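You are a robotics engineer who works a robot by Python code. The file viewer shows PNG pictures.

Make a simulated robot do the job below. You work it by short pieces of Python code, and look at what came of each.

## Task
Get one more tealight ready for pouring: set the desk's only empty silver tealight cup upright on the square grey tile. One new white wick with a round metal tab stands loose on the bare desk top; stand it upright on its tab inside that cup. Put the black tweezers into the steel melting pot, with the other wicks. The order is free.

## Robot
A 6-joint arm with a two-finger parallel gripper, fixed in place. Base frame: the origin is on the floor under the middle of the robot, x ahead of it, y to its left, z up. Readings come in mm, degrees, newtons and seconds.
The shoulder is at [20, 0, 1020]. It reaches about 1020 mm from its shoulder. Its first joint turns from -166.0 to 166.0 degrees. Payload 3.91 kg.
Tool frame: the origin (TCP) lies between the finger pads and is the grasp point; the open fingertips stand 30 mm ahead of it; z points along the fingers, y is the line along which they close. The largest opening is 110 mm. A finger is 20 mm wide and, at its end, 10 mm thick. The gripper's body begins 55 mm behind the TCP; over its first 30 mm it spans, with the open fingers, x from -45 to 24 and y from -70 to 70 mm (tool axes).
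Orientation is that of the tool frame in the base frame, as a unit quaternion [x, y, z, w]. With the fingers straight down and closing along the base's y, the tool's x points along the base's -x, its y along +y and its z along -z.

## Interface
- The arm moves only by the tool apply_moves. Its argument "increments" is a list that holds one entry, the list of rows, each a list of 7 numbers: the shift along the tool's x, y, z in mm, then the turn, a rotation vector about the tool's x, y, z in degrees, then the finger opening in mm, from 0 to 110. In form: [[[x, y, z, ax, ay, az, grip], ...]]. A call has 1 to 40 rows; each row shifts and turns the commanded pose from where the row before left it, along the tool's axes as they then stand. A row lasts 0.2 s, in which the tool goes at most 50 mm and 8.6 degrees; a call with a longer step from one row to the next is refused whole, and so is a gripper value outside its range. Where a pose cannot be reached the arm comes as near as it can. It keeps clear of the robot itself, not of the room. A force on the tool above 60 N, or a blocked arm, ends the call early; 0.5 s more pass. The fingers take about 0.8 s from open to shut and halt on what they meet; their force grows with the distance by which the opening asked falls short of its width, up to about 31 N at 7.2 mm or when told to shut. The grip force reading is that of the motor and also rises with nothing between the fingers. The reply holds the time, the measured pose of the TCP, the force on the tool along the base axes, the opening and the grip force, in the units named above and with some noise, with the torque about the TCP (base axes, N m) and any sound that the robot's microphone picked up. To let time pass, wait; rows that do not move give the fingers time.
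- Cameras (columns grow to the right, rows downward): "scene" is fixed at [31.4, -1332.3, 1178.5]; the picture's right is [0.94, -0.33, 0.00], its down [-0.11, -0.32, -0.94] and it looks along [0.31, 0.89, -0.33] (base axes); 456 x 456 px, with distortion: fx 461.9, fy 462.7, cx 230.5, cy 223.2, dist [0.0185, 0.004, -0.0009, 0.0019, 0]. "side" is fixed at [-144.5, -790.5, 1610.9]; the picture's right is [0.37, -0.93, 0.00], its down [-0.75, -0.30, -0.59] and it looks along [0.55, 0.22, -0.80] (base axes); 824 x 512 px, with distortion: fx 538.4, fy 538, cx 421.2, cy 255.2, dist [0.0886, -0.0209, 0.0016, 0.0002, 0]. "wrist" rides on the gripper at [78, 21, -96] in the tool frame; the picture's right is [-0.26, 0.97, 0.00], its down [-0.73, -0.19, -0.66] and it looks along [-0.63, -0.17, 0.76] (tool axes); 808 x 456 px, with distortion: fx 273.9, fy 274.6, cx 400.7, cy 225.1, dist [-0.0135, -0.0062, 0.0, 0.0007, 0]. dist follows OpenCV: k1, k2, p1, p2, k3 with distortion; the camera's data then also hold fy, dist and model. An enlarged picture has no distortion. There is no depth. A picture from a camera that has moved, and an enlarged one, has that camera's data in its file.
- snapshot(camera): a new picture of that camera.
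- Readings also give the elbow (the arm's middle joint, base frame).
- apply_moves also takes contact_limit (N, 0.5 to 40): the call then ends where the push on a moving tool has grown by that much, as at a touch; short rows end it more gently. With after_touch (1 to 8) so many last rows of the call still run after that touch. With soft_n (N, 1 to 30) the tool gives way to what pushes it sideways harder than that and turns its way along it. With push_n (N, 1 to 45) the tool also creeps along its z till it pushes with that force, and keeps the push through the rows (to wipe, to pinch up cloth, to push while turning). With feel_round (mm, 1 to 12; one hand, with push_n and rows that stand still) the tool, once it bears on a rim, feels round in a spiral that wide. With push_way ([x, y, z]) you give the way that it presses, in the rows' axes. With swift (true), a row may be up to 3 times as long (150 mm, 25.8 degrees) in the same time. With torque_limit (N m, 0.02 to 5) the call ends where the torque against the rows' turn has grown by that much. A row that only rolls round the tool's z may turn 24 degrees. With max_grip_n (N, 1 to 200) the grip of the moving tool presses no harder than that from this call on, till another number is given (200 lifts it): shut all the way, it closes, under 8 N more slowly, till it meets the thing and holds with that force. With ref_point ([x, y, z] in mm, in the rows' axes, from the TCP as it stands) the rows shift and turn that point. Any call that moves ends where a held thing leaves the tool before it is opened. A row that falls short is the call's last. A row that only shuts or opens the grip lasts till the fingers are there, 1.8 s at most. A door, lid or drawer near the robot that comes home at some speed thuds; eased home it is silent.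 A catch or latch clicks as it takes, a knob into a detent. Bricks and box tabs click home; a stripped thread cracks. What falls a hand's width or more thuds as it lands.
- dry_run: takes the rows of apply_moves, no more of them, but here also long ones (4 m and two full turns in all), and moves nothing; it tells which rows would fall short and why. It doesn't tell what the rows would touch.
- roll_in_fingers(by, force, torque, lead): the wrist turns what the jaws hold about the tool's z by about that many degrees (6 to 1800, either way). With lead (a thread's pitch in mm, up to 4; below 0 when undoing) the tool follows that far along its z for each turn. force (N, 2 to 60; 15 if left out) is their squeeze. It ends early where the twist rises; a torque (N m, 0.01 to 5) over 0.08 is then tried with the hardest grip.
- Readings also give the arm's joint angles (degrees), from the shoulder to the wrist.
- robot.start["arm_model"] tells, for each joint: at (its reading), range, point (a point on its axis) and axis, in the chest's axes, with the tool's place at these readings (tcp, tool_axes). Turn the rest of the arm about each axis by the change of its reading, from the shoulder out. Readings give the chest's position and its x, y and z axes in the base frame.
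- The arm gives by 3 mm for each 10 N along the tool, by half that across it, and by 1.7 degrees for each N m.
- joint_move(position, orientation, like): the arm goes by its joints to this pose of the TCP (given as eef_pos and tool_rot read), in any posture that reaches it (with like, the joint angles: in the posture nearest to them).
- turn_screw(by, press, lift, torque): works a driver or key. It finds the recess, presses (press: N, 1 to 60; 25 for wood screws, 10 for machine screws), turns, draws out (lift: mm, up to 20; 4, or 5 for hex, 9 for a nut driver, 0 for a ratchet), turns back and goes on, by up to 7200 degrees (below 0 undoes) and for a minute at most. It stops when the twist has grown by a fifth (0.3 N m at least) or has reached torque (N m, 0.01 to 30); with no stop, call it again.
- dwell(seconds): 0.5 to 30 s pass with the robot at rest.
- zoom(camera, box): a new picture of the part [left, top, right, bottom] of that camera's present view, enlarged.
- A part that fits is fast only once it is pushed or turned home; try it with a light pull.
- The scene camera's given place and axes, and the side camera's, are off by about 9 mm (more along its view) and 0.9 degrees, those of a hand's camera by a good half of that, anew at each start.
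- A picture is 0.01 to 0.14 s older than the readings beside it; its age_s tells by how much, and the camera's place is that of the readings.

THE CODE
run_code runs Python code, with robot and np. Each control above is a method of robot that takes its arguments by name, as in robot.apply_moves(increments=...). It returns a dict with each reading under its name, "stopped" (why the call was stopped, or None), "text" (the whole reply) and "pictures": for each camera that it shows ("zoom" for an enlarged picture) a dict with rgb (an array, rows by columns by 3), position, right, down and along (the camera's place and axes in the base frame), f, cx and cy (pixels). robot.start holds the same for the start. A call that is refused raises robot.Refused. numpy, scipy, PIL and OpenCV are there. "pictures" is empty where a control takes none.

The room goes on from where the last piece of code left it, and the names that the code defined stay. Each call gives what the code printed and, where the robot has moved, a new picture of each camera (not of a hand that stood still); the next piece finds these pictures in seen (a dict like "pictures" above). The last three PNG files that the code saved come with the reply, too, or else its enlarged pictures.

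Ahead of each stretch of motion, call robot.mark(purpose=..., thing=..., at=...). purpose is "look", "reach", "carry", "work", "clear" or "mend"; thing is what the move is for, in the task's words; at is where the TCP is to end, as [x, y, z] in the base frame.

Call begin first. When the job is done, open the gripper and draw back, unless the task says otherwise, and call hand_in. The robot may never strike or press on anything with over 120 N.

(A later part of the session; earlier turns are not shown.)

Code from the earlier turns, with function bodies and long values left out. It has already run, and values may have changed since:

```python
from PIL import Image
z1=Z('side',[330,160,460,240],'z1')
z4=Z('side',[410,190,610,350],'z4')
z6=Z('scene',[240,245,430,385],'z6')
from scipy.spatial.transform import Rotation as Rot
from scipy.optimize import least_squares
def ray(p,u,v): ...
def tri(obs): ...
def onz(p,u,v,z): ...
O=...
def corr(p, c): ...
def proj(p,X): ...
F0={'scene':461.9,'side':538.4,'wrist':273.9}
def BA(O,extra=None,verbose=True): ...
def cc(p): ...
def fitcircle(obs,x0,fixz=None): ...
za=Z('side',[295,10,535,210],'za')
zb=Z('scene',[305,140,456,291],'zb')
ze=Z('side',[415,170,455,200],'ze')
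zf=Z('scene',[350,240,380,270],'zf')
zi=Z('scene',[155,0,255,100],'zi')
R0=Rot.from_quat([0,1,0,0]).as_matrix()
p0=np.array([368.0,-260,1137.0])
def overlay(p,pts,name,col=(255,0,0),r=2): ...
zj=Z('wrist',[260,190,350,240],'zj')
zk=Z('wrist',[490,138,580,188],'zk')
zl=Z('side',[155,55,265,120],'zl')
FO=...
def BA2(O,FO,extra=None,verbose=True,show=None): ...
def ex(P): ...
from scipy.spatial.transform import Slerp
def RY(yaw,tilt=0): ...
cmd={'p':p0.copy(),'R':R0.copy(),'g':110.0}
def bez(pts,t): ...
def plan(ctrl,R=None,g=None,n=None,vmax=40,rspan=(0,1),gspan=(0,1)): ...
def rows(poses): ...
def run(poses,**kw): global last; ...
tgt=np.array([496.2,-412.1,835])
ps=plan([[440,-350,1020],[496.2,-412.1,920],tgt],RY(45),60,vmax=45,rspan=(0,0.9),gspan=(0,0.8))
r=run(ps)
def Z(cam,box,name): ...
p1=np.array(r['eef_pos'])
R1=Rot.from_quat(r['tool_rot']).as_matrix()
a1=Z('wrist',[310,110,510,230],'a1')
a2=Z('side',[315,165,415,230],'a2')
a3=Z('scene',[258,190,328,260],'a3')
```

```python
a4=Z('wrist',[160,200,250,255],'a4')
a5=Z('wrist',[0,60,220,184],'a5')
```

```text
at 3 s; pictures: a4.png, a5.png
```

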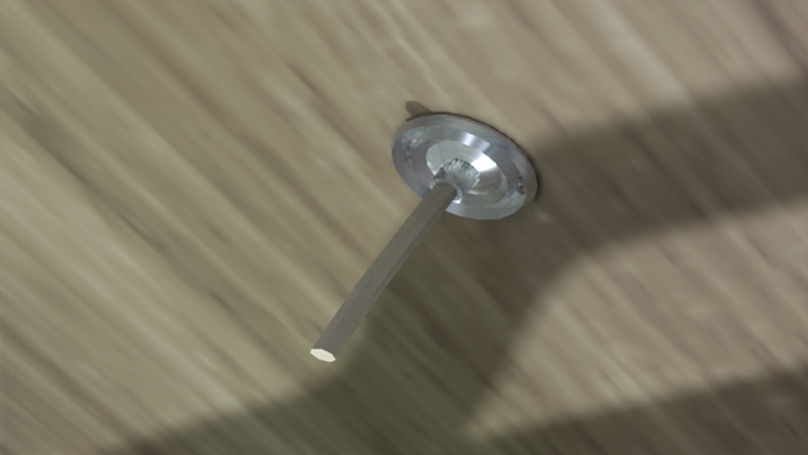

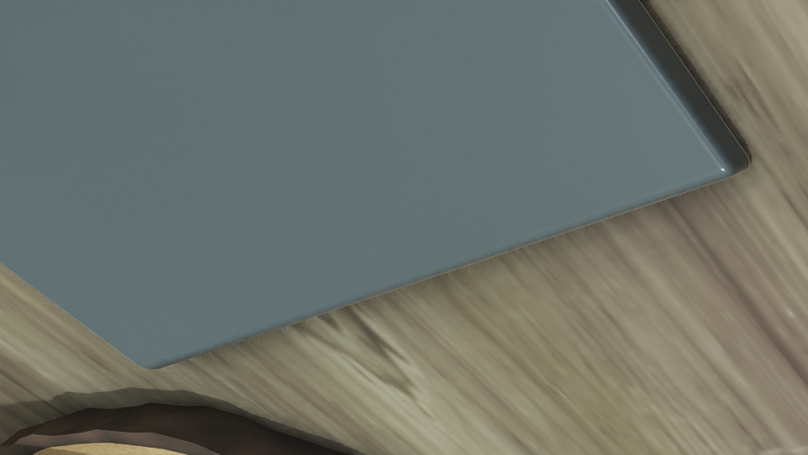

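```python
O['tab'].append((a4,464,167));O['wtop'].append((a4,323,355))
O['tA'].append((a5,730,175));O['tD'].append((a5,147,369))
O['cuprim']+=[(a1,394,185),(a2,391,380),(a3,217,344)]
FO+=[(a1,146,312,p1,R1,1,-1,61.5),(a1,197,417,p1,R1,-1,-1,61.5),(a1,621,200,p1,R1,1,1,61.5),
(a2,274,342,p1,R1,1,1,61.5),(a2,511,268,p1,R1,1,-1,61.5),
(a3,127,235,p1,R1,1,1,61.5),(a3,146,218,p1,R1,-1,1,61.5),(a3,300,261,p1,R1,1,-1,61.5)]
C,P=BA2(O,FO,ex)
cupobs=[(z1,[(147,343),(205,296),(263,338),(205,384),(165,309),(245,308),(165,373),(247,370)]),(a3,[(165,341),(270,347),(217,323),(217,365)]),(a1,[(277,180),(391,72),(510,180),(393,286)])]
print(fitcircle([(cc(p),x) for p,x in cupobs],[496,-412,762,19]))
print('cup bottom front',onz(cc(a1),392,42,746),onz(cc(a2),394,469,746),onz(cc(a3),215,402,746))
```

```text
scene [-2.61  3.19 26.84  0.13 -0.37  0.51]
side [-0.78 -2.07  2.54  0.03  0.4   0.25]
wrist [-3.46 -4.92  7.65 -0.08  0.07  0.3 ]
finger [-0.59  0.62 -0.18] [-0.8  2.6 -0.9  1.8  0.4  1.8  0.4  1.   0.4 -0.3  0.3  0.2  0.4 -0.4
  0.8 -0.2 -0.4 -0.2  0.5 -1.6  0.7 -2.  -0.6 -1.4  0.7  0.9 -0.7  1.4
 -0.2  0.6 -0.5  1.2 -1.1  0.5]
tab [ 625.8 -516.5  750.6] [0.6 0.5 0.8] [[2.2, -0.0], [0.4, -0.8], [1.5, -1.7], [-0.5, -0.7]]
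wtop [ 627.7 -516.3  774.9] [0.6 0.5 0.8] [[2.0, -0.4], [0.7, -3.2], [1.2, -1.3], [-0.2, -2.6]]
cuprim [ 495.8 -410.1  764.3] [0.4 0.4 0.8] [[-0.5, 0.4], [0.0, 0.3], [-0.0, 0.5], [-2.5, 0.5], [-0.7, 0.3], [-0.1, -0.3]]
tA [ 524.5 -531.8  756.1] [0.5 0.4 0.8] [[-1.0, -1.1], [0.3, -0.5], [-1.9, 2.3], [1.0, -1.1]]
tB [ 419.2 -636.   756.2] [0.7 0.6 0.9] [[0.1, 0.3], [-0.1, 0.4], [-0.2, 0.2]]
tC [ 523.5 -741.5  756.1] [0.9 0.7 0.9] [[0.2, -0.7], [-1.9, 0.3], [-0.0, 0.7]]
tD [ 629.  -637.1  756.4] [0.8 0.6 0.8] [[0.7, -1.5], [0.9, 0.8], [0.6, -1.1]]
twend [ 184.9 -639.4  753.5] [0.7 1.  1.1] [[-2.4, 0.1], [1.8, 0.6], [-1.9, 0.1]]
tip1 [  91.  -723.   752.2] [0.9 1.2 1.3] [[0.1, -0.2], [-0.2, 0.1]]
tip2 [  99.2 -731.2  752.3] [0.9 1.2 1.3] [[0.2, -0.6], [-0.4, 0.2]]
spoon [ 193.3 -646.3  748.2] [0.8 0.9 1.1] [[0.6, 3.2], [0.1, -1.8], [1.1, 0.6]]
paper1 [ 297.7 -768.7  748.4] [1.  0.9 1.1] [[0.5, -0.6], [-1.2, 0.0], [-0.0, 0.0]]
paper2 [ 348.7 -719.   755.7] [1.  0.9 1.2] [[-1.0, -0.3], [0.7, 0.7], [-0.9, 0.1]]
hook1 [ 436.4 -887.1  804.2] [1.4 0.8 1.3] [[-0.2, -0.1], [0.1, 0.7]]
hook2 [ 410.8 -896.8  803.5] [1.4 0.8 1.3] [[0.2, 0.2], [0.0, -0.8]]
(array([ 495.91, -409.86,  764.2 ,   19.06]), array([-1.6,  0.1,  0.5, -0.5,  0.2, -0.9, -1.9,  1.3, -1.7, -0.7,  1. ,
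        1.4, -0.6,  0.7,  1.5,  0.6]))
cup bottom front [ 481.01162079 -418.25327862  746.        ] [ 481.83616407 -416.02545092  746.        ] [ 491.17074388 -419.26774858  746.        ]
at 3 s; pictures: none, as the robot has not moved
```

```python
robot.mark(purpose='reach',thing='empty silver tealight cup',at=[496,-410,783])
ps=plan([[496.8,-410.2,783.8]],None,50,n=5)
r=run(ps)
r=run([(cmd['p'],cmd['R'],0)],max_grip_n=5)
b1=Z('wrist',[310,140,510,260],'b1')
b2=Z('side',[315,175,415,240],'b2')
b3=Z('scene',[258,200,328,270],'b3')
```

```text
time: 4.4
eef_pos: [496.6, -410.4, 784.1]
tool_rot: [-0.381, 0.924, 0.0, -0.003]
ft_force: [-0.1, 0.3, -0.5]
wrist_torque: [0.01, 0.0, 0.03]
gripper_width: 50.8
gripper_force: 0.1
joint angles: [40.6, 58.2, 0.0, 71.5, -0.3, 50.5, -85.2]
elbow: [280.2, -224.3, 1267.7]
joints allow a turn about the tool's z of: [250.0, -80.0]
chest position: [-0.9, 0.3, 1019.9]
chest axes: [[1.0, 0.0, 0.0], [0.0, 1.0, 0.0], [0.0, 0.0, 1.0]]
cmd [ 496.8 -410.2  783.8] rot err [-0.13  0.32  0.18]
time: 8.0
eef_pos: [496.6, -410.4, 784.1]
tool_rot: [-0.381, 0.924, 0.0, -0.003]
ft_force: [0.5, 0.0, -0.1]
mean force: [0.07, -0.05, -0.1]
wrist_torque: [-0.02, -0.03, -0.03]
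gripper_width: 0.2
gripper_force: 9.3
joint angles: [40.6, 58.1, 0.0, 71.5, -0.3, 50.5, -85.2]
elbow: [280.2, -224.3, 1267.7]
joints allow a turn about the tool's z of: [250.0, -80.0]
chest position: [-0.9, 0.3, 1019.9]
chest axes: [[1.0, 0.0, 0.0], [0.0, 1.0, 0.0], [0.0, 0.0, 1.0]]
cmd [ 496.8 -410.2  783.8] rot err [-0.13  0.32  0.18]
at 8 s; pictures: scene, wrist, side, b1.png, b2.png, b3.png
```

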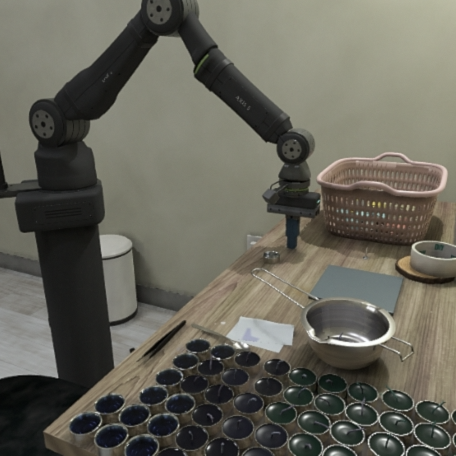

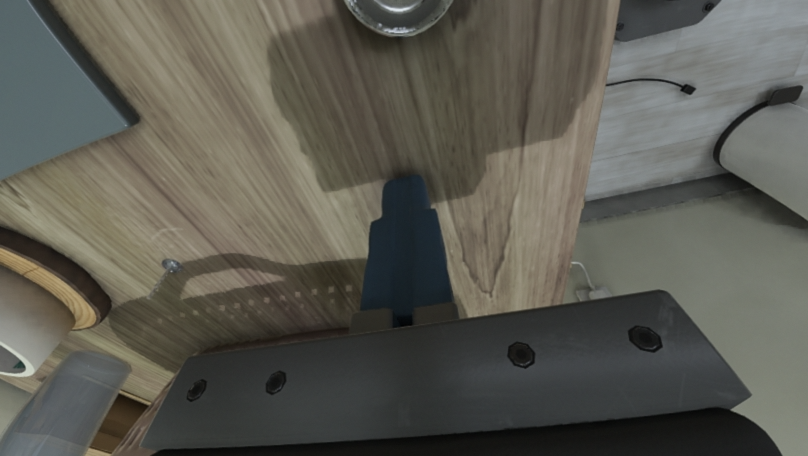

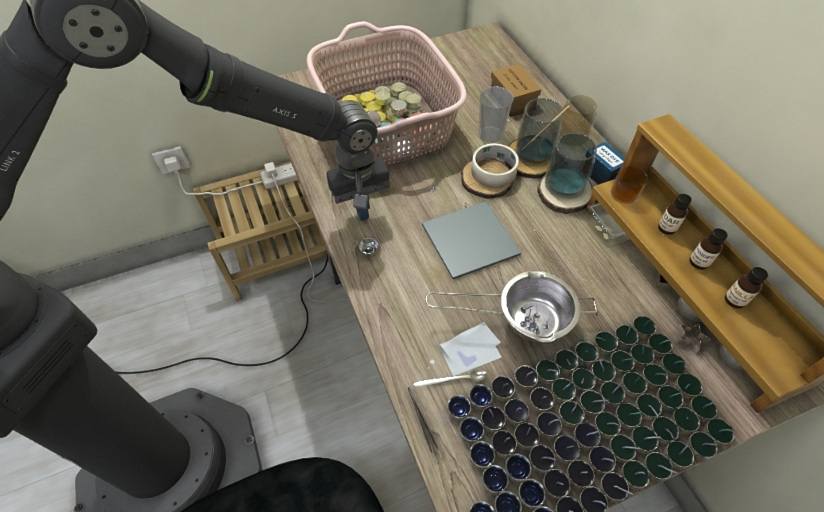

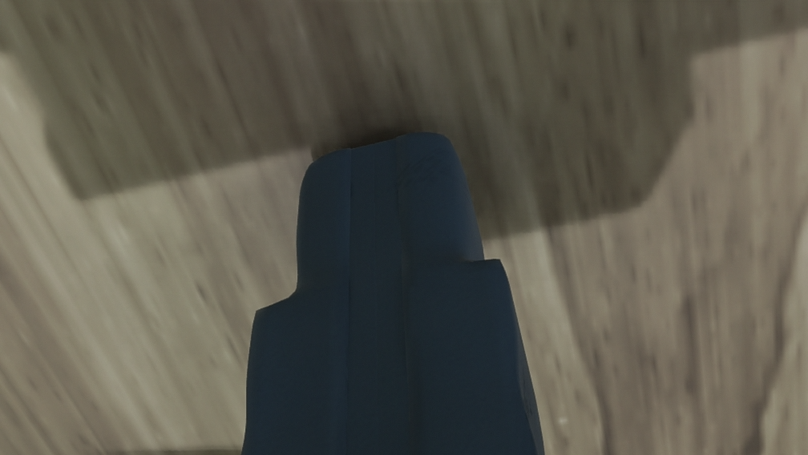

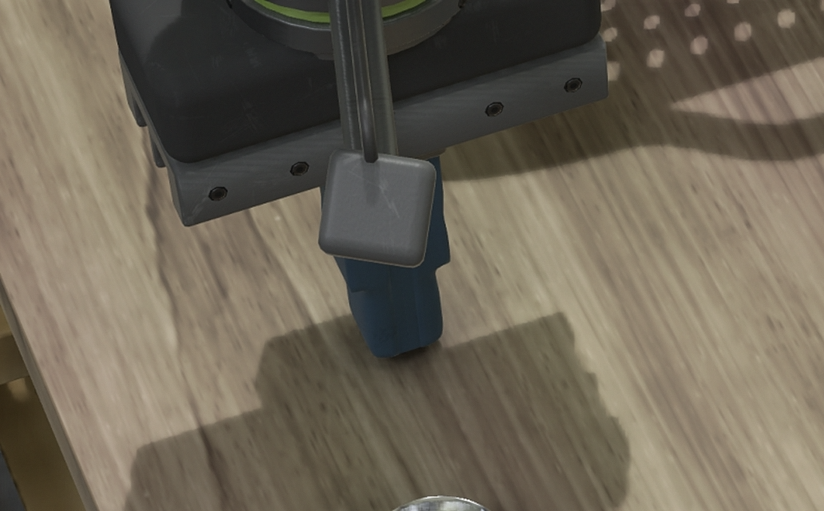

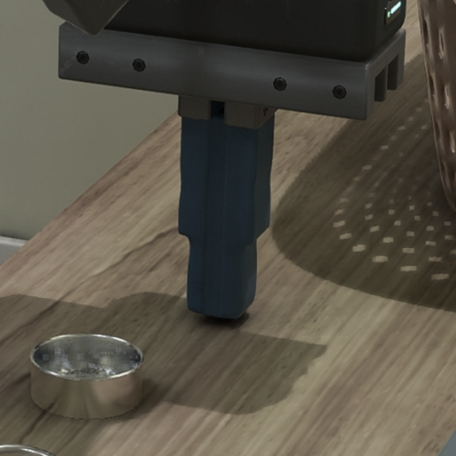

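```python
p2=np.array(r['eef_pos']);R2=Rot.from_quat(r['tool_rot']).as_matrix()
print(R2.T@(b1['position']-p2))
c1=Z('side',[335,222,405,268],'c1')
c2=Z('scene',[250,235,294,279],'c2')
c3=Z('wrist',[320,0,480,90],'c3')
```

```text
[ 78.58622448  20.82646269 -94.51790187]
at 8 s; pictures: c1.png, c2.png, c3.png
```

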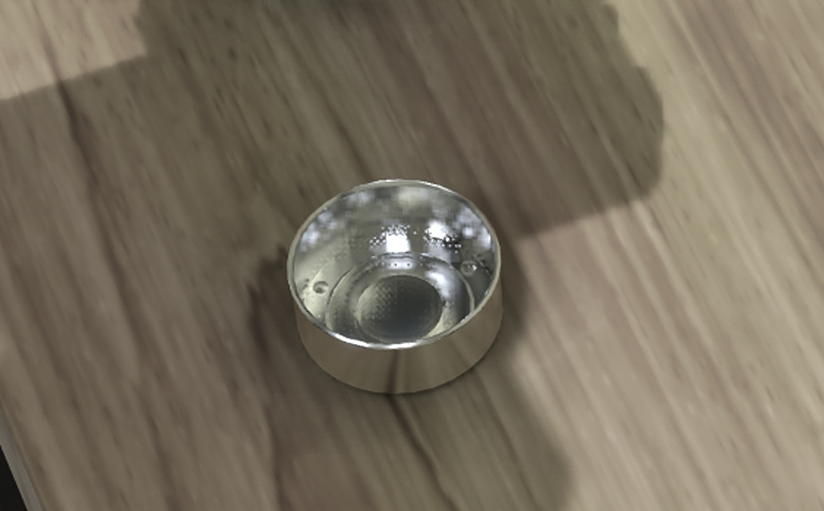

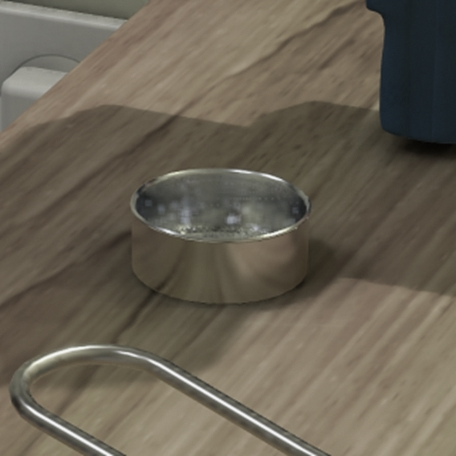

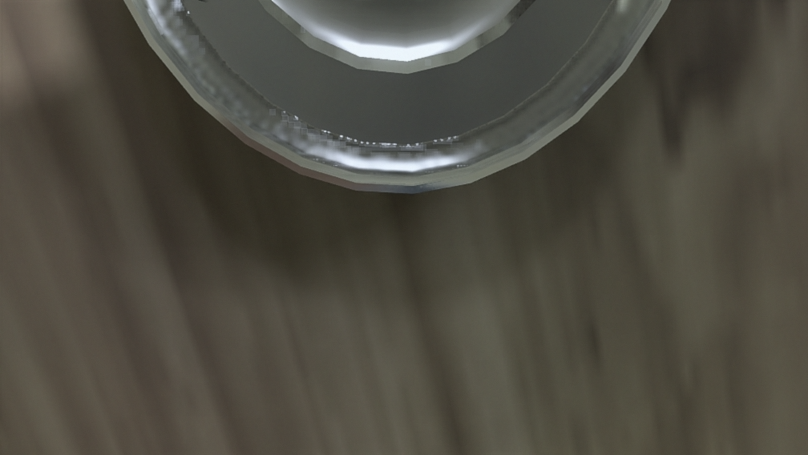

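```python
c4=Z('wrist',[115,250,205,305],'c4')
c5=Z('wrist',[60,90,180,158],'c5')
```

```text
at 8 s; pictures: c4.png, c5.png
```

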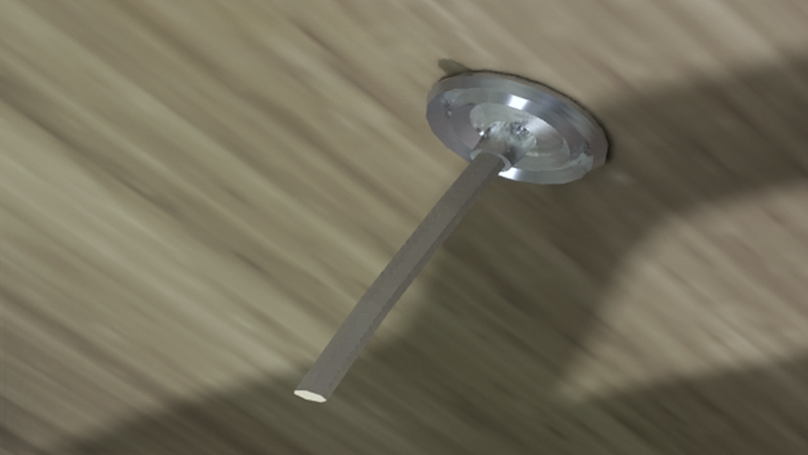

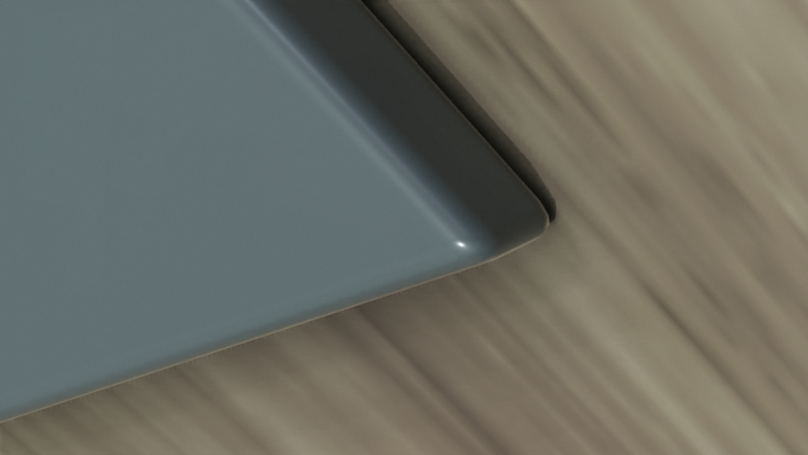

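```python
O['tab'].append((c4,515,129));O['wtop'].append((c4,310,396));O['tA'].append((c5,484,258))
C,P=BA2(O,FO,ex,show=['tab','wtop','cuprim','tA','twend'])
ob=[(c1,[(288,268),(501,260),(396,179),(393,349)]),(c2,[(130,203),(311,208),(221,168),(221,243)]),(c3,[(124,0),(195,101),(300,175),(412,193),(522,161),(621,76),(671,0)])]
print(fitcircle([(cc(p),x) for p,x in ob],[440,-450,764,19]))
for o in ob: print(fitcircle([(cc(o[0]),o[1])],[440,-450,764,19],fixz=P['cuprim'][2])[0])
print(a1['position'],b1['position'],c4['position'],b1['position']-a1['position'],p2-p1)
print('pot handle end',tri([(cc(z4),148,350),(cc(z6),36,119)]))
```

```text
scene [-2.67  2.81 26.09  0.1  -0.37  0.53]
side [-0.43 -2.19  1.86  0.01  0.39  0.24]
wrist [-3.42 -4.76  7.45 -0.03  0.06  0.26]
finger [-0.57  0.68 -0.17] [-0.8  2.3 -0.8  1.7  0.4  1.7  0.3  1.   0.4 -0.3  0.4  0.2  0.4 -0.3
  0.8 -0.1 -0.4 -0.2  0.5 -1.8  0.7 -2.1 -0.6 -1.5  0.5  0.6 -0.8  1.2
 -0.2  0.4 -0.5  1.  -1.1  0.3]
tab [ 625.8 -516.7  750.3] [0.6 0.4 0.8] [[2.3, 0.4], [0.4, -0.3], [1.4, -1.5], [-0.2, -4.5], [0.2, 5.0]]
wtop [ 627.8 -516.6  774.6] [0.6 0.4 0.8] [[2.1, -0.0], [0.8, -2.5], [1.2, -1.1], [0.6, -6.8], [-0.2, 3.5]]
cuprim [ 495.7 -410.2  764.1] [0.4 0.4 0.8] [[-0.6, 0.3], [0.0, 0.3], [0.2, 0.7], [-2.8, -0.5], [-0.8, 0.2], [-0.1, -0.3]]
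tA [ 524.3 -532.1  756.1] [0.5 0.4 0.8] [[-0.9, -1.0], [0.2, -0.5], [-2.2, 2.4], [0.6, -3.2], [0.5, 5.1]]
twend [ 184.5 -639.8  753.6] [0.7 1.  1.1] [[-2.3, 0.1], [1.8, 0.6], [-1.8, 0.0]]
(array([ 423.2 , -456.94,  763.95,   18.91]), array([-2.9,  3.7,  3.1, -1.2, -3.9,  5.1,  0.9,  3.1, -1.4, -0.7, -0.6,
       -2. , -0.2,  1.2,  2.3]))
[ 423.79 -457.33  764.     19.03]
[ 423.68 -458.14  764.     19.12]
[ 422.99 -456.95  779.37   19.01]
[ 425.6 -451.5  929.5] [ 426.7 -450.8  879.1] [ 426.7 -450.8  879.1] [  1.1   0.7 -50.4] [  1.7   1.2 -49.7]
pot handle end (array([ 318.80361731, -620.32611354,  817.07289192]), [0.1, 0.1])
at 8 s; pictures: none, as the robot has not moved
```

```python
robot.mark(purpose='mend',thing='empty silver tealight cup',at=[423.3,-457.1,782])
ps=plan([[490,-414,818],[440,-446,825],[423.5,-457.1,803]],None,50,n=6,gspan=(0,0.05))
r=run(ps)
if r['gripper_width']>46 and not r['stopped']:
    r=run(plan([[423.5,-457.1,782.3]],None,46,n=4,gspan=(0,0.3)))
d1=Z('wrist',[310,120,510,240],'d1')
d2=Z('side',[325,205,415,265],'d2')
d3=Z('scene',[245,225,300,280],'d3')
```

```text
time: 9.6
eef_pos: [423.9, -457.2, 802.7]
tool_rot: [-0.381, 0.925, -0.001, -0.002]
ft_force: [0.2, -0.7, 0.4]
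wrist_torque: [0.01, -0.01, -0.02]
gripper_width: 49.7
gripper_force: 0.1
joint angles: [48.5, 54.3, 0.0, 76.0, -0.3, 49.7, -93.1]
elbow: [234.5, -239.5, 1289.8]
joints allow a turn about the tool's z of: [260.0, -80.0]
chest position: [-0.9, 0.3, 1019.9]
chest axes: [[1.0, 0.0, 0.0], [0.0, 1.0, 0.0], [0.0, 0.0, 1.0]]
cmd [ 423.5 -457.1  803. ] rot err [0.02 0.26 0.23]
time: 10.6
eef_pos: [421.7, -456.2, 783.1]
tool_rot: [-0.381, 0.925, 0.0, -0.002]
ft_force: [0.1, -0.3, -0.4]
wrist_torque: [-0.01, 0.0, 0.01]
gripper_width: 46.8
gripper_force: 0.0
joint angles: [48.5, 56.3, 0.0, 75.9, -0.3, 47.9, -93.1]
elbow: [239.4, -249.8, 1279.9]
joints allow a turn about the tool's z of: [260.0, -80.0]
chest position: [-0.9, 0.3, 1019.9]
chest axes: [[1.0, 0.0, 0.0], [0.0, 1.0, 0.0], [0.0, 0.0, 1.0]]
cmd [ 423.5 -457.1  782.3] rot err [-0.09  0.21  0.23]
at 11 s; pictures: scene, wrist, side, d1.png, d2.png, d3.png
```

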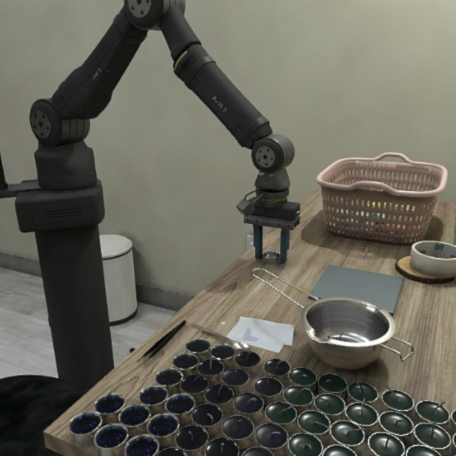

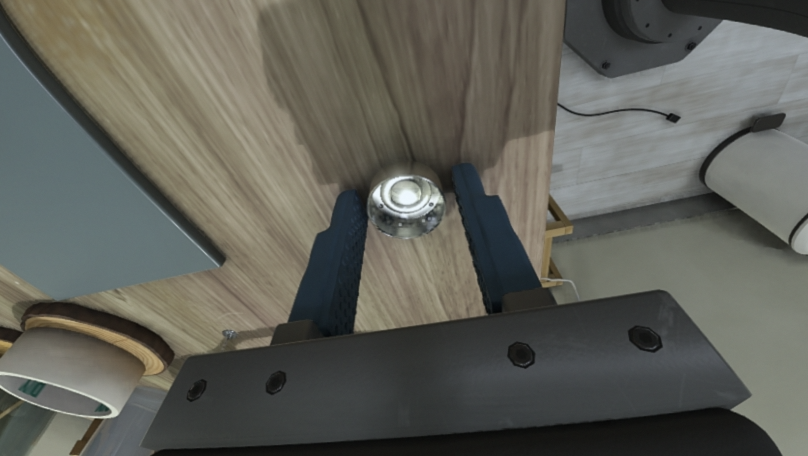

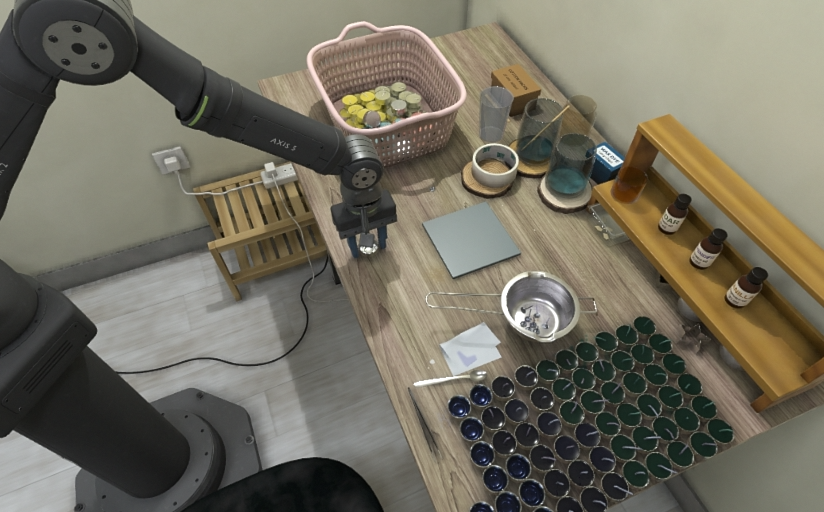

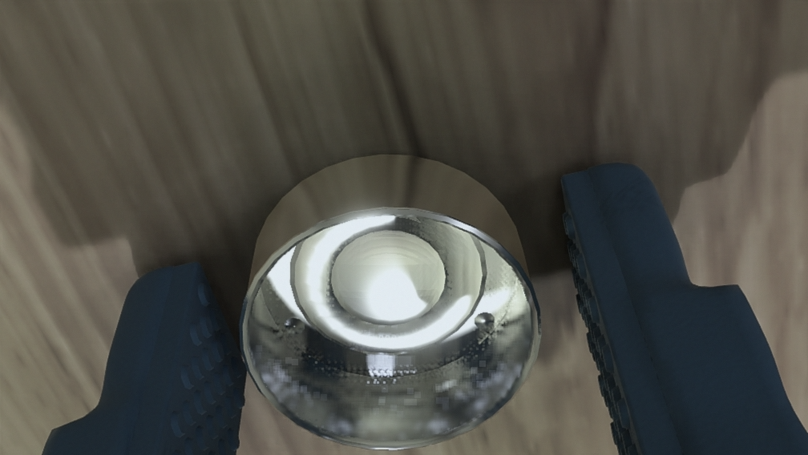

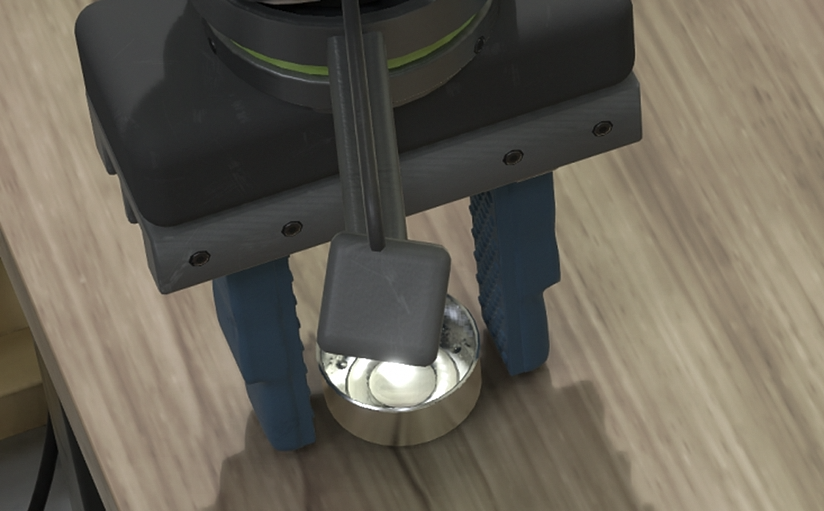

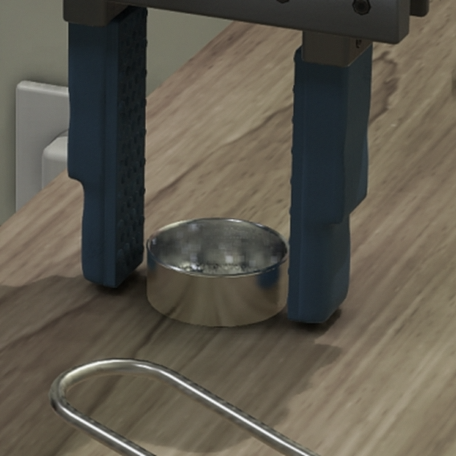

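```python
p3=cmd['p'].copy();R3=Rot.from_quat(r['tool_rot']).as_matrix()
print(R3.T@(d1['position']-p3))
robot.mark(purpose='reach',thing='empty silver tealight cup',at=[423.3,-457.1,782])
r=run([(cmd['p'],cmd['R'],36.5)])
e1=Z('wrist',[310,120,510,240],'e1')
e3=Z('scene',[245,225,300,280],'e3')
```

```text
[ 78.65320297  23.3116436  -95.77447956]
time: 11.6
eef_pos: [421.7, -456.2, 783.1]
tool_rot: [-0.382, 0.924, -0.001, -0.001]
ft_force: [0.3, -0.4, 0.5]
mean force: [-0.06, 0.01, 0.1]
wrist_torque: [0.03, 0.03, -0.02]
gripper_width: 37.6
gripper_force: 0.0
joint angles: [48.5, 56.3, 0.0, 75.9, -0.3, 47.8, -93.3]
elbow: [239.4, -249.8, 1279.9]
joints allow a turn about the tool's z of: [260.0, -80.0]
chest position: [-0.9, 0.3, 1019.9]
chest axes: [[1.0, 0.0, 0.0], [0.0, 1.0, 0.0], [0.0, 0.0, 1.0]]
cmd [ 423.5 -457.1  782.3] rot err [0.06 0.15 0.08]
at 12 s; pictures: scene, wrist, side, e1.png, e3.png
```

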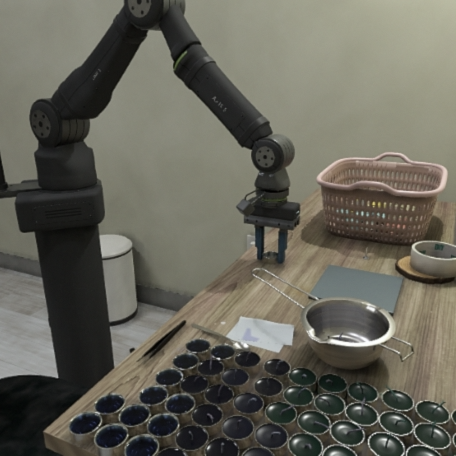

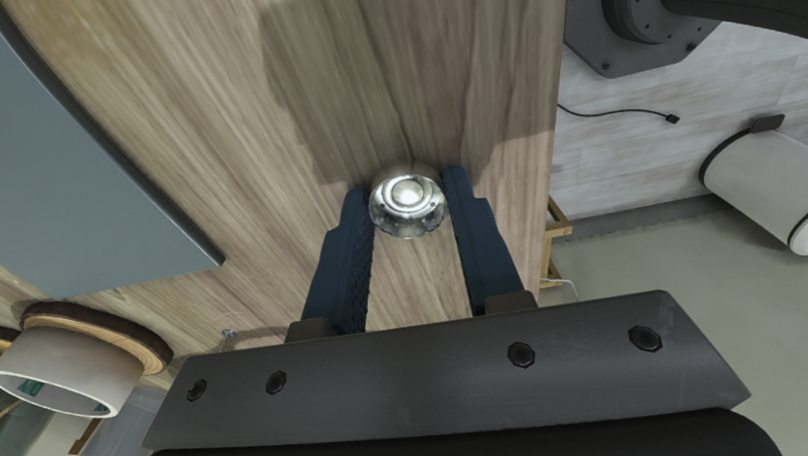

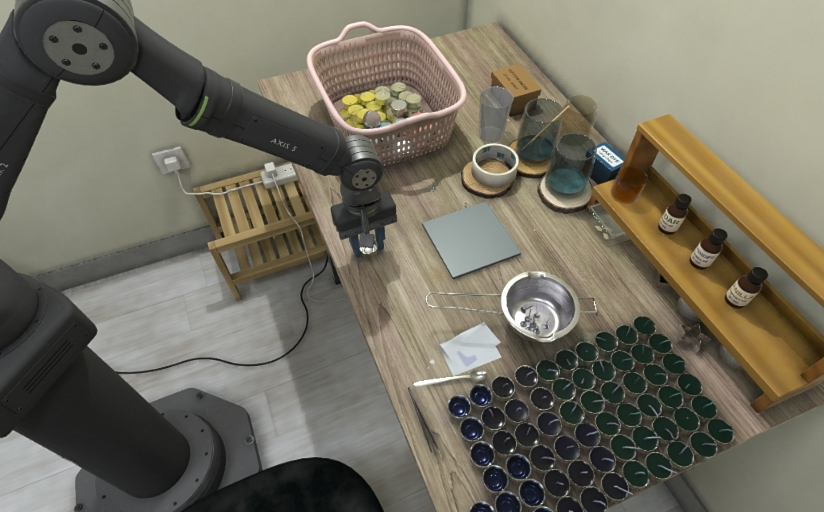

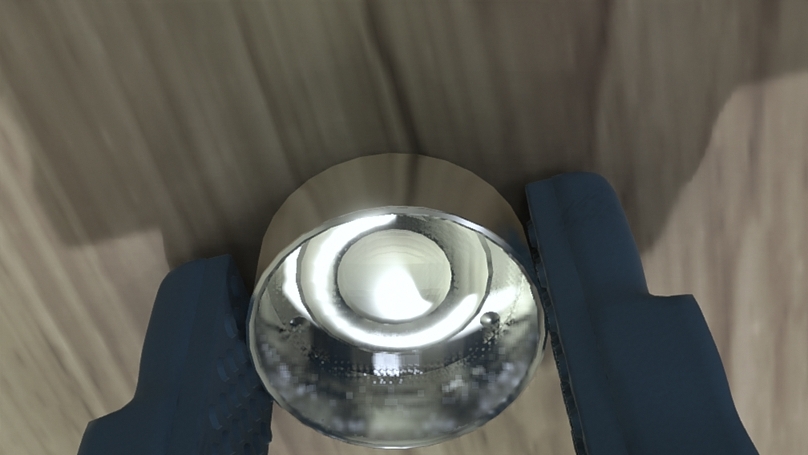

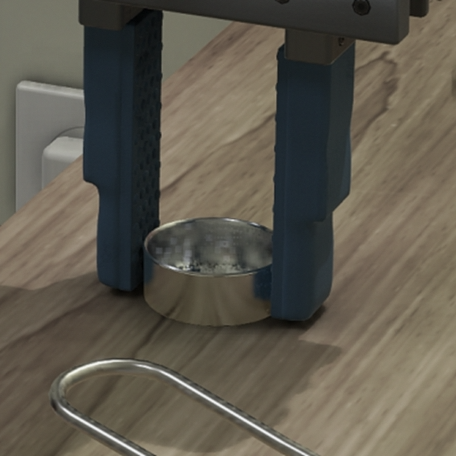

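```python
def toolcam(p):
    q=dict(p);q['position']=np.array([78.2,21.0,-94.7])
    for k in('right','down','along'): q[k]=R0.T@zj[k]
    return corr(q,C['wrist'])
for p,l,rr in [(a1,(146,312),(621,200)),(d1,(200,261),(561,175)),(e1,(231,254),(525,184))]:
    A=onz(toolcam(p),*l,29.8);B=onz(toolcam(p),*rr,29.8);print(A.round(2),B.round(2),B[1]-A[1])
A=onz(toolcam(zj),353,115,29.8);B=onz(toolcam(zk),271,117,29.8);print(A,B,B[1]-A[1])
print(fitcircle([(toolcam(e1),[(247,330),(395,205),(546,325),(392,449)])],[0,0,17,19]))
```

```text
[  9.62 -31.32  29.8 ] [ 9.63 31.78 29.8 ] 63.10914444215696
[  9.67 -23.67  29.8 ] [ 9.8  24.36 29.8 ] 48.024396433458634
[  9.63 -19.33  29.8 ] [ 9.73 19.81 29.8 ] 39.142918277631196
[  9.61100315 -55.49474316  29.8       ] [ 9.48467216 55.84346267 29.8       ] 111.33820583677297
(array([ 35.15,   8.06, -29.52,  10.32]), array([ 1.5, -1.7,  1.4, -2. ]))
at 12 s; pictures: none, as the robot has not moved
```

```python
r=run([(cmd['p'],cmd['R'],33.5)],max_grip_n=3)
e1=Z('wrist',[310,120,510,240],'e1')
e3=Z('scene',[245,225,300,280],'e3')
```

```text
time: 12.0
eef_pos: [421.7, -456.3, 783.2]
tool_rot: [-0.382, 0.924, -0.001, -0.001]
ft_force: [0.4, -0.8, -0.3]
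mean force: [-0.26, -0.02, -0.27]
wrist_torque: [-0.01, -0.08, -0.01]
gripper_width: 36.3
gripper_force: 7.5
joint angles: [48.5, 56.3, 0.0, 75.9, -0.3, 47.9, -93.3]
elbow: [239.4, -249.8, 1279.9]
joints allow a turn about the tool's z of: [260.0, -80.0]
chest position: [-0.9, 0.3, 1019.9]
chest axes: [[1.0, 0.0, 0.0], [0.0, 1.0, 0.0], [0.0, 0.0, 1.0]]
cmd [ 423.5 -457.1  782.3] rot err [0.06 0.15 0.08]
at 12 s; pictures: scene, wrist, side, e1.png, e3.png
```

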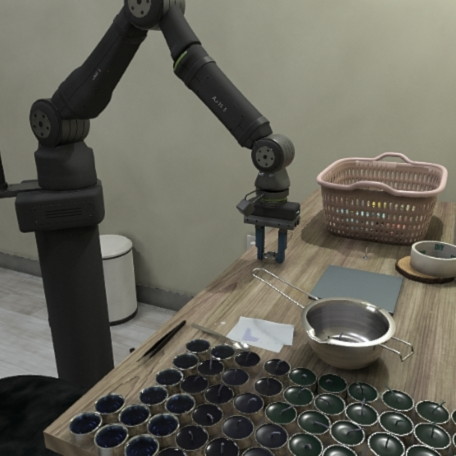

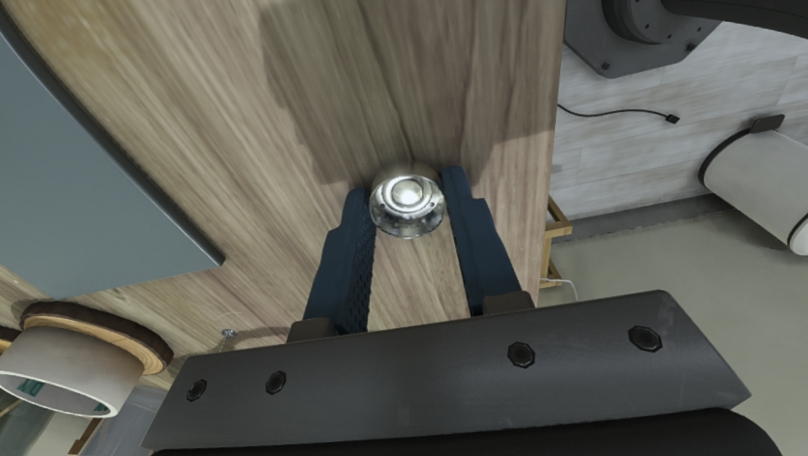

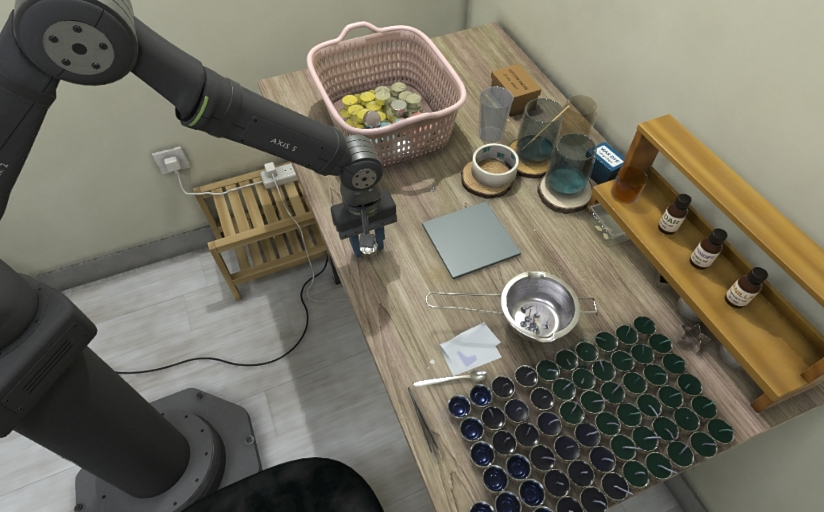

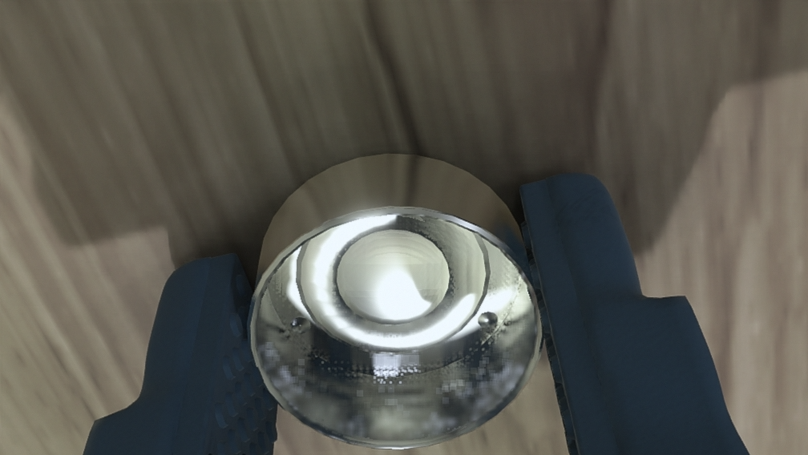

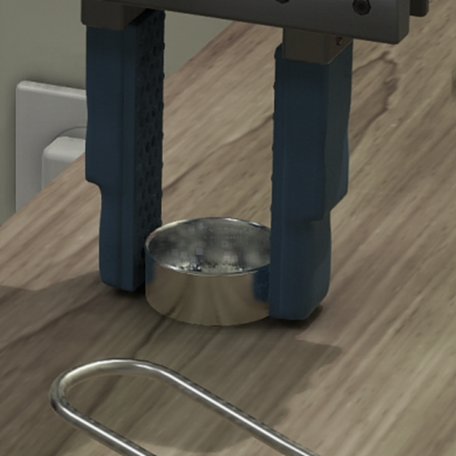

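```python
TC=np.mean([P['t'+k] for k in 'ABCD'],axis=0);print(TC)
for z in (747,748,749,750): print(z,proj(cc(c5),[P['tA'][0],P['tA'][1],z])-proj(cc(c5),P['tA'])+[484,258])
robot.mark(purpose='carry',thing='empty silver tealight cup',at=[float(TC[0]),float(TC[1]),790])
ps=plan([[423.5,-457.1,860],[TC[0],TC[1],860],[TC[0],TC[1],797]],None,None,n=11)
r=run(ps)
f1=Z('wrist',[310,120,510,240],'f1')
f3=Z('scene',[330,255,385,310],'f3')
```

```text
[ 523.98820595 -636.92939429  756.16591879]
747 [577.19386548 212.08635003]
748 [567.4564763  216.88365161]
749 [557.59567083 221.74175647]
750 [547.60908776 226.66182795]
time: 14.6
eef_pos: [523.5, -636.1, 796.5]
tool_rot: [-0.382, 0.924, -0.001, 0.001]
ft_force: [0.3, -0.1, 0.2]
wrist_torque: [0.0, -0.02, -0.01]
gripper_width: 36.2
gripper_force: 4.6
joint angles: [51.6, 86.6, 0.0, 9.6, 0.0, 83.7, -96.5]
elbow: [279.0, -326.8, 1071.9]
joints allow a turn about the tool's z of: [260.0, -70.0]
chest position: [-0.9, 0.3, 1019.9]
chest axes: [[1.0, 0.0, 0.0], [0.0, 1.0, 0.0], [0.0, 0.0, 1.0]]
cmd [ 524.  -636.9  797. ] rot err [ 0.15 -0.06  0.08]
at 15 s; pictures: scene, wrist, side, f1.png, f3.png
```

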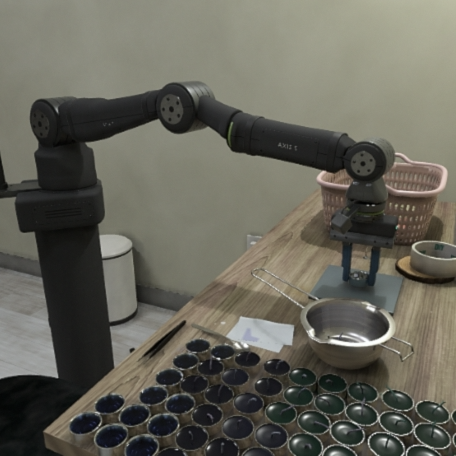

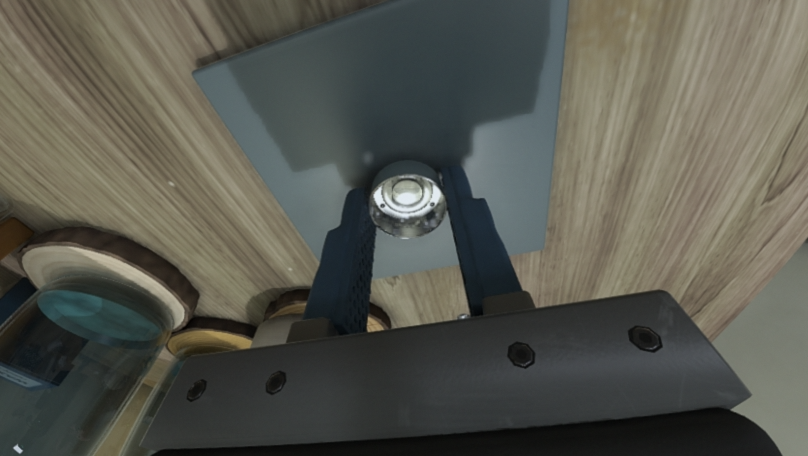

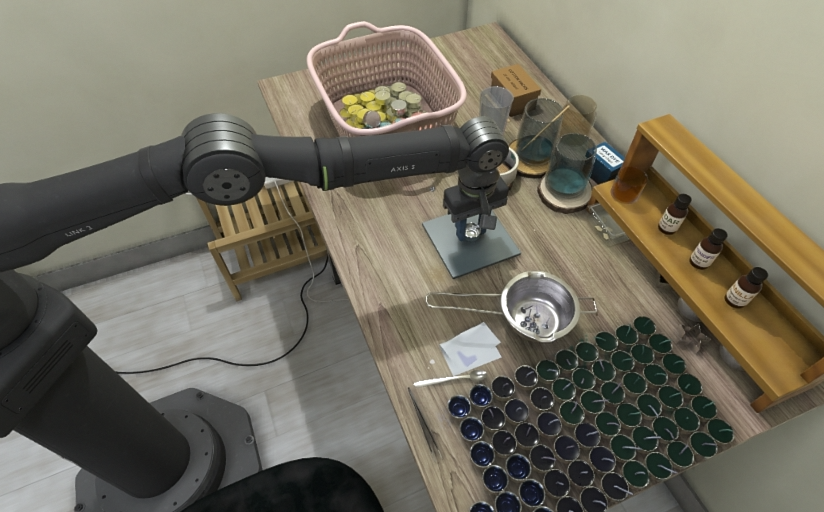

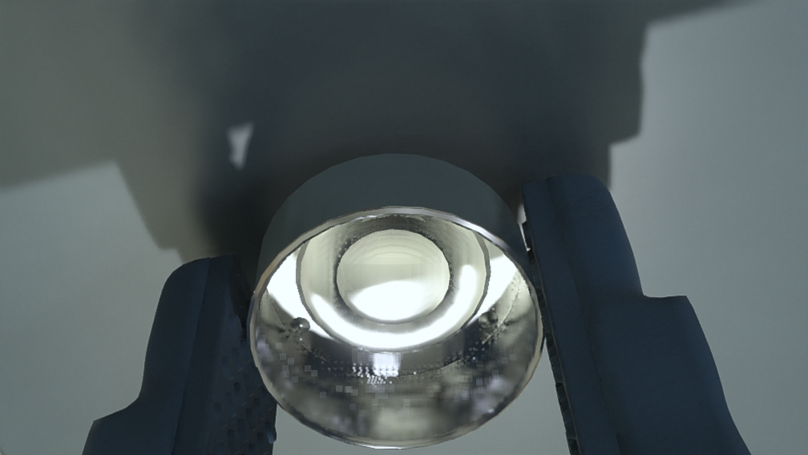

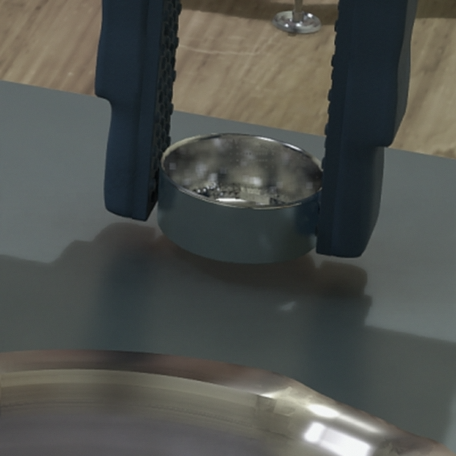

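```python
r=run(plan([[TC[0],TC[1],789.3]],None,None,n=4),contact_limit=2)
f1=Z('wrist',[310,120,510,240],'f1')
f3=Z('scene',[330,255,385,310],'f3')
```

```text
time: 15.6
eef_pos: [525.0, -636.7, 790.0]
tool_rot: [-0.382, 0.924, -0.001, 0.001]
ft_force: [0.9, -0.1, 1.7]
wrist_torque: [0.0, -0.03, 0.0]
gripper_width: 36.2
gripper_force: 4.8
joint angles: [51.6, 87.4, 0.0, 8.9, 0.0, 83.6, -96.6]
elbow: [280.2, -326.2, 1070.0]
joints allow a turn about the tool's z of: [260.0, -70.0]
chest position: [-0.9, 0.3, 1019.9]
chest axes: [[1.0, 0.0, 0.0], [0.0, 1.0, 0.0], [0.0, 0.0, 1.0]]
cmd [ 524.  -636.9  789.3] rot err [ 0.15 -0.06  0.08]
at 16 s; pictures: scene, wrist, side, f1.png, f3.png
```

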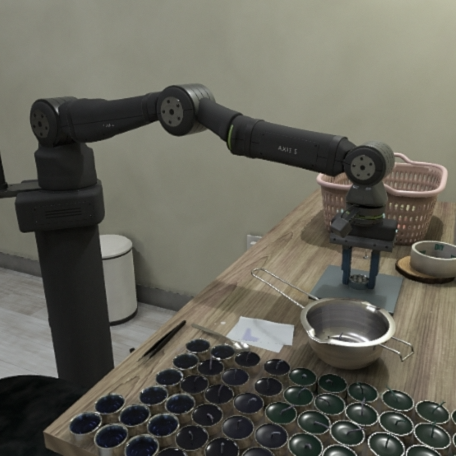

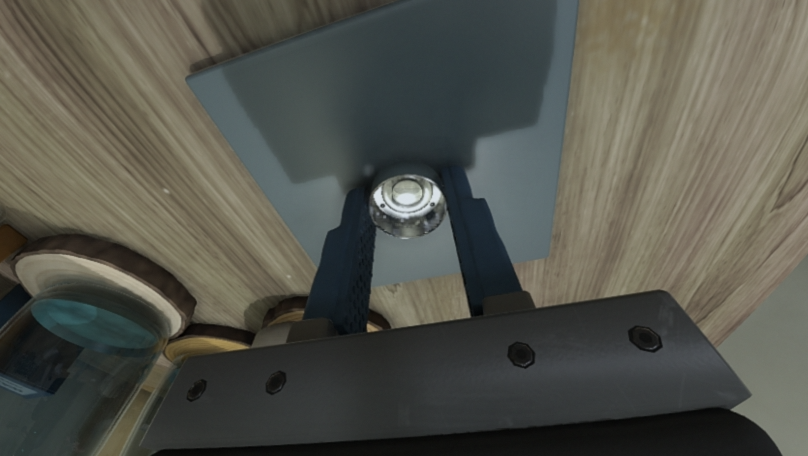

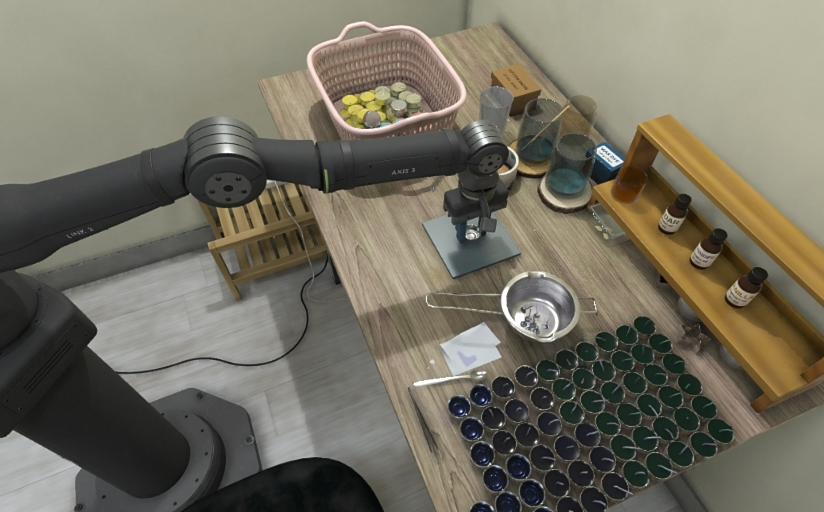

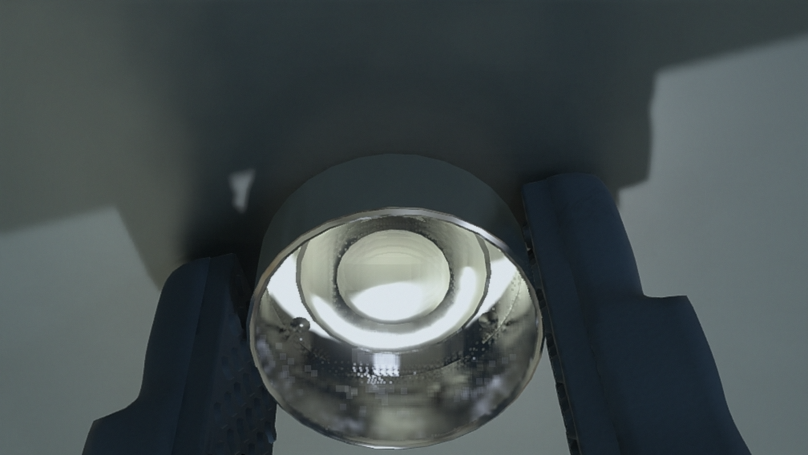

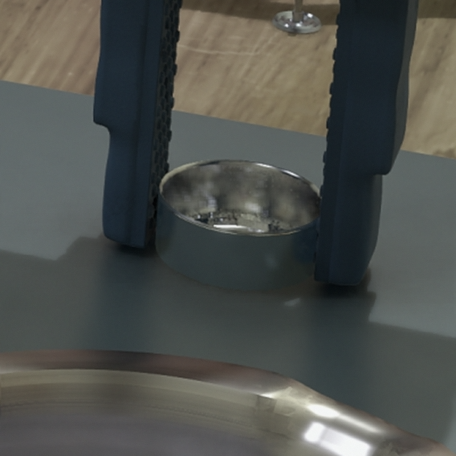

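```python
U=np.array([1,1,0])/2**.5;V=np.array([1,-1,0])/2**.5
def uv(X): return np.array([X@U,X@V,X[2]]).round(1)
for n,o in [('handle',[(za,405,272),(zb,195,130)]),('L',[(za,345,300),(zb,130,144)]),('R',[(za,468,264),(zb,283,161)])]:
    X,e=tri([(cc(p),a,b) for p,a,b in o]);print(n,uv(X),e)
print('wick',uv(P['tab']),uv(P['wtop']))
print('tape',fitcircle([(cc(za),[(560,380),(615,340),(679,380),(620,423)]),(cc(zb),[(322,325),(400,304),(400,357)])],[700,-600,800,40])[0])
# hand's back extents from the start picture
for u_,v_ in [(372,130),(372,178),(347,50),(349,15),(50,88),(85,127)]:
    o,d=ray(cc(zi),u_,v_);X=o+d*(-260-o[1])/d[1];print((R0.T@(X-p0)).round(0))
```

```text
handle [142.6 789.9 902. ] [0.8, 0.8]
L [150.  741.8 884.4] [0.6, 0.6]
R [156.9 851.5 880.6] [2.0, 2.0]
wick [ 77.1 807.9 750.3] [ 78.6 809.2 774.6]
tape [ 710.86 -627.32  801.33   48.94]
[-50.   0. -94.]
[-50.   0. -72.]
[ -37.    0. -129.]
[ -39.    0. -145.]
[ 109.    0. -111.]
[ 93.   0. -94.]
at 16 s; pictures: none, as the robot has not moved
```

```python
robot.mark(purpose='clear',thing='empty silver tealight cup',at=[float(TC[0]),float(TC[1]),815])
r=run([(cmd['p'],cmd['R'],48)])
assert r['gripper_width']>44
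W=np.array([627.2,-516.6,0])
robot.mark(purpose='reach',thing='new white wick',at=[627.2,-516.6,794])
up=[(cmd['p']+[0,0,dz],cmd['R'],48) for dz in (4,13,25)]
sv=dict(cmd);cmd['p']=up[-1][0]
pts=[cmd['p'],cmd['p']+[0,0,30],[W[0]-6,W[1]-6,850],[W[0],W[1],816]]
arc=[(bez(pts,t),cmd['R'],g) for t,g in zip([0.14,0.3,0.47,0.63,0.77,0.88,0.96,1.0],[48,48,30,20,20,20,20,20])]
cmd.update(sv)
print(robot.dry_run(increments=[rows(up+arc)])['text'])
r=run(up+arc)
g1=Z('wrist',[350,125,460,215],'g1')
g3=Z('scene',[345,225,385,265],'g3')
g2=Z('side',[405,155,495,245],'g2')
```

```text
time: 16.5
eef_pos: [524.6, -636.9, 789.4]
tool_rot: [-0.382, 0.924, -0.001, 0.001]
ft_force: [0.2, 0.1, 0.2]
mean force: [0.03, -0.03, 0.67]
wrist_torque: [0.01, -0.02, -0.01]
gripper_width: 48.5
gripper_force: 0.0
joint angles: [51.6, 87.4, 0.0, 9.0, 0.0, 83.5, -96.6]
elbow: [280.2, -326.2, 1070.0]
joints allow a turn about the tool's z of: [260.0, -70.0]
chest position: [-0.9, 0.3, 1019.9]
chest axes: [[1.0, 0.0, 0.0], [0.0, 1.0, 0.0], [0.0, 0.0, 1.0]]
cmd [ 524.  -636.9  789.3] rot err [ 0.15 -0.06  0.08]
every row is in reach
time: 19.2
eef_pos: [626.3, -515.4, 816.5]
tool_rot: [-0.381, 0.925, 0.001, 0.0]
ft_force: [-0.5, 0.2, 0.3]
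wrist_torque: [-0.01, -0.01, -0.01]
gripper_width: 27.3
gripper_force: 0.1
joint angles: [40.4, 80.1, 0.0, 20.0, 0.0, 79.9, -85.3]
elbow: [333.1, -265.3, 1121.7]
joints allow a turn about the tool's z of: [250.0, -80.0]
chest position: [-0.9, 0.3, 1019.9]
chest axes: [[1.0, 0.0, 0.0], [0.0, 1.0, 0.0], [0.0, 0.0, 1.0]]
cmd [ 627.2 -516.6  816. ] rot err [-0.11 -0.04  0.23]
at 19 s; pictures: scene, wrist, side, g1.png, g3.png, g2.png
```

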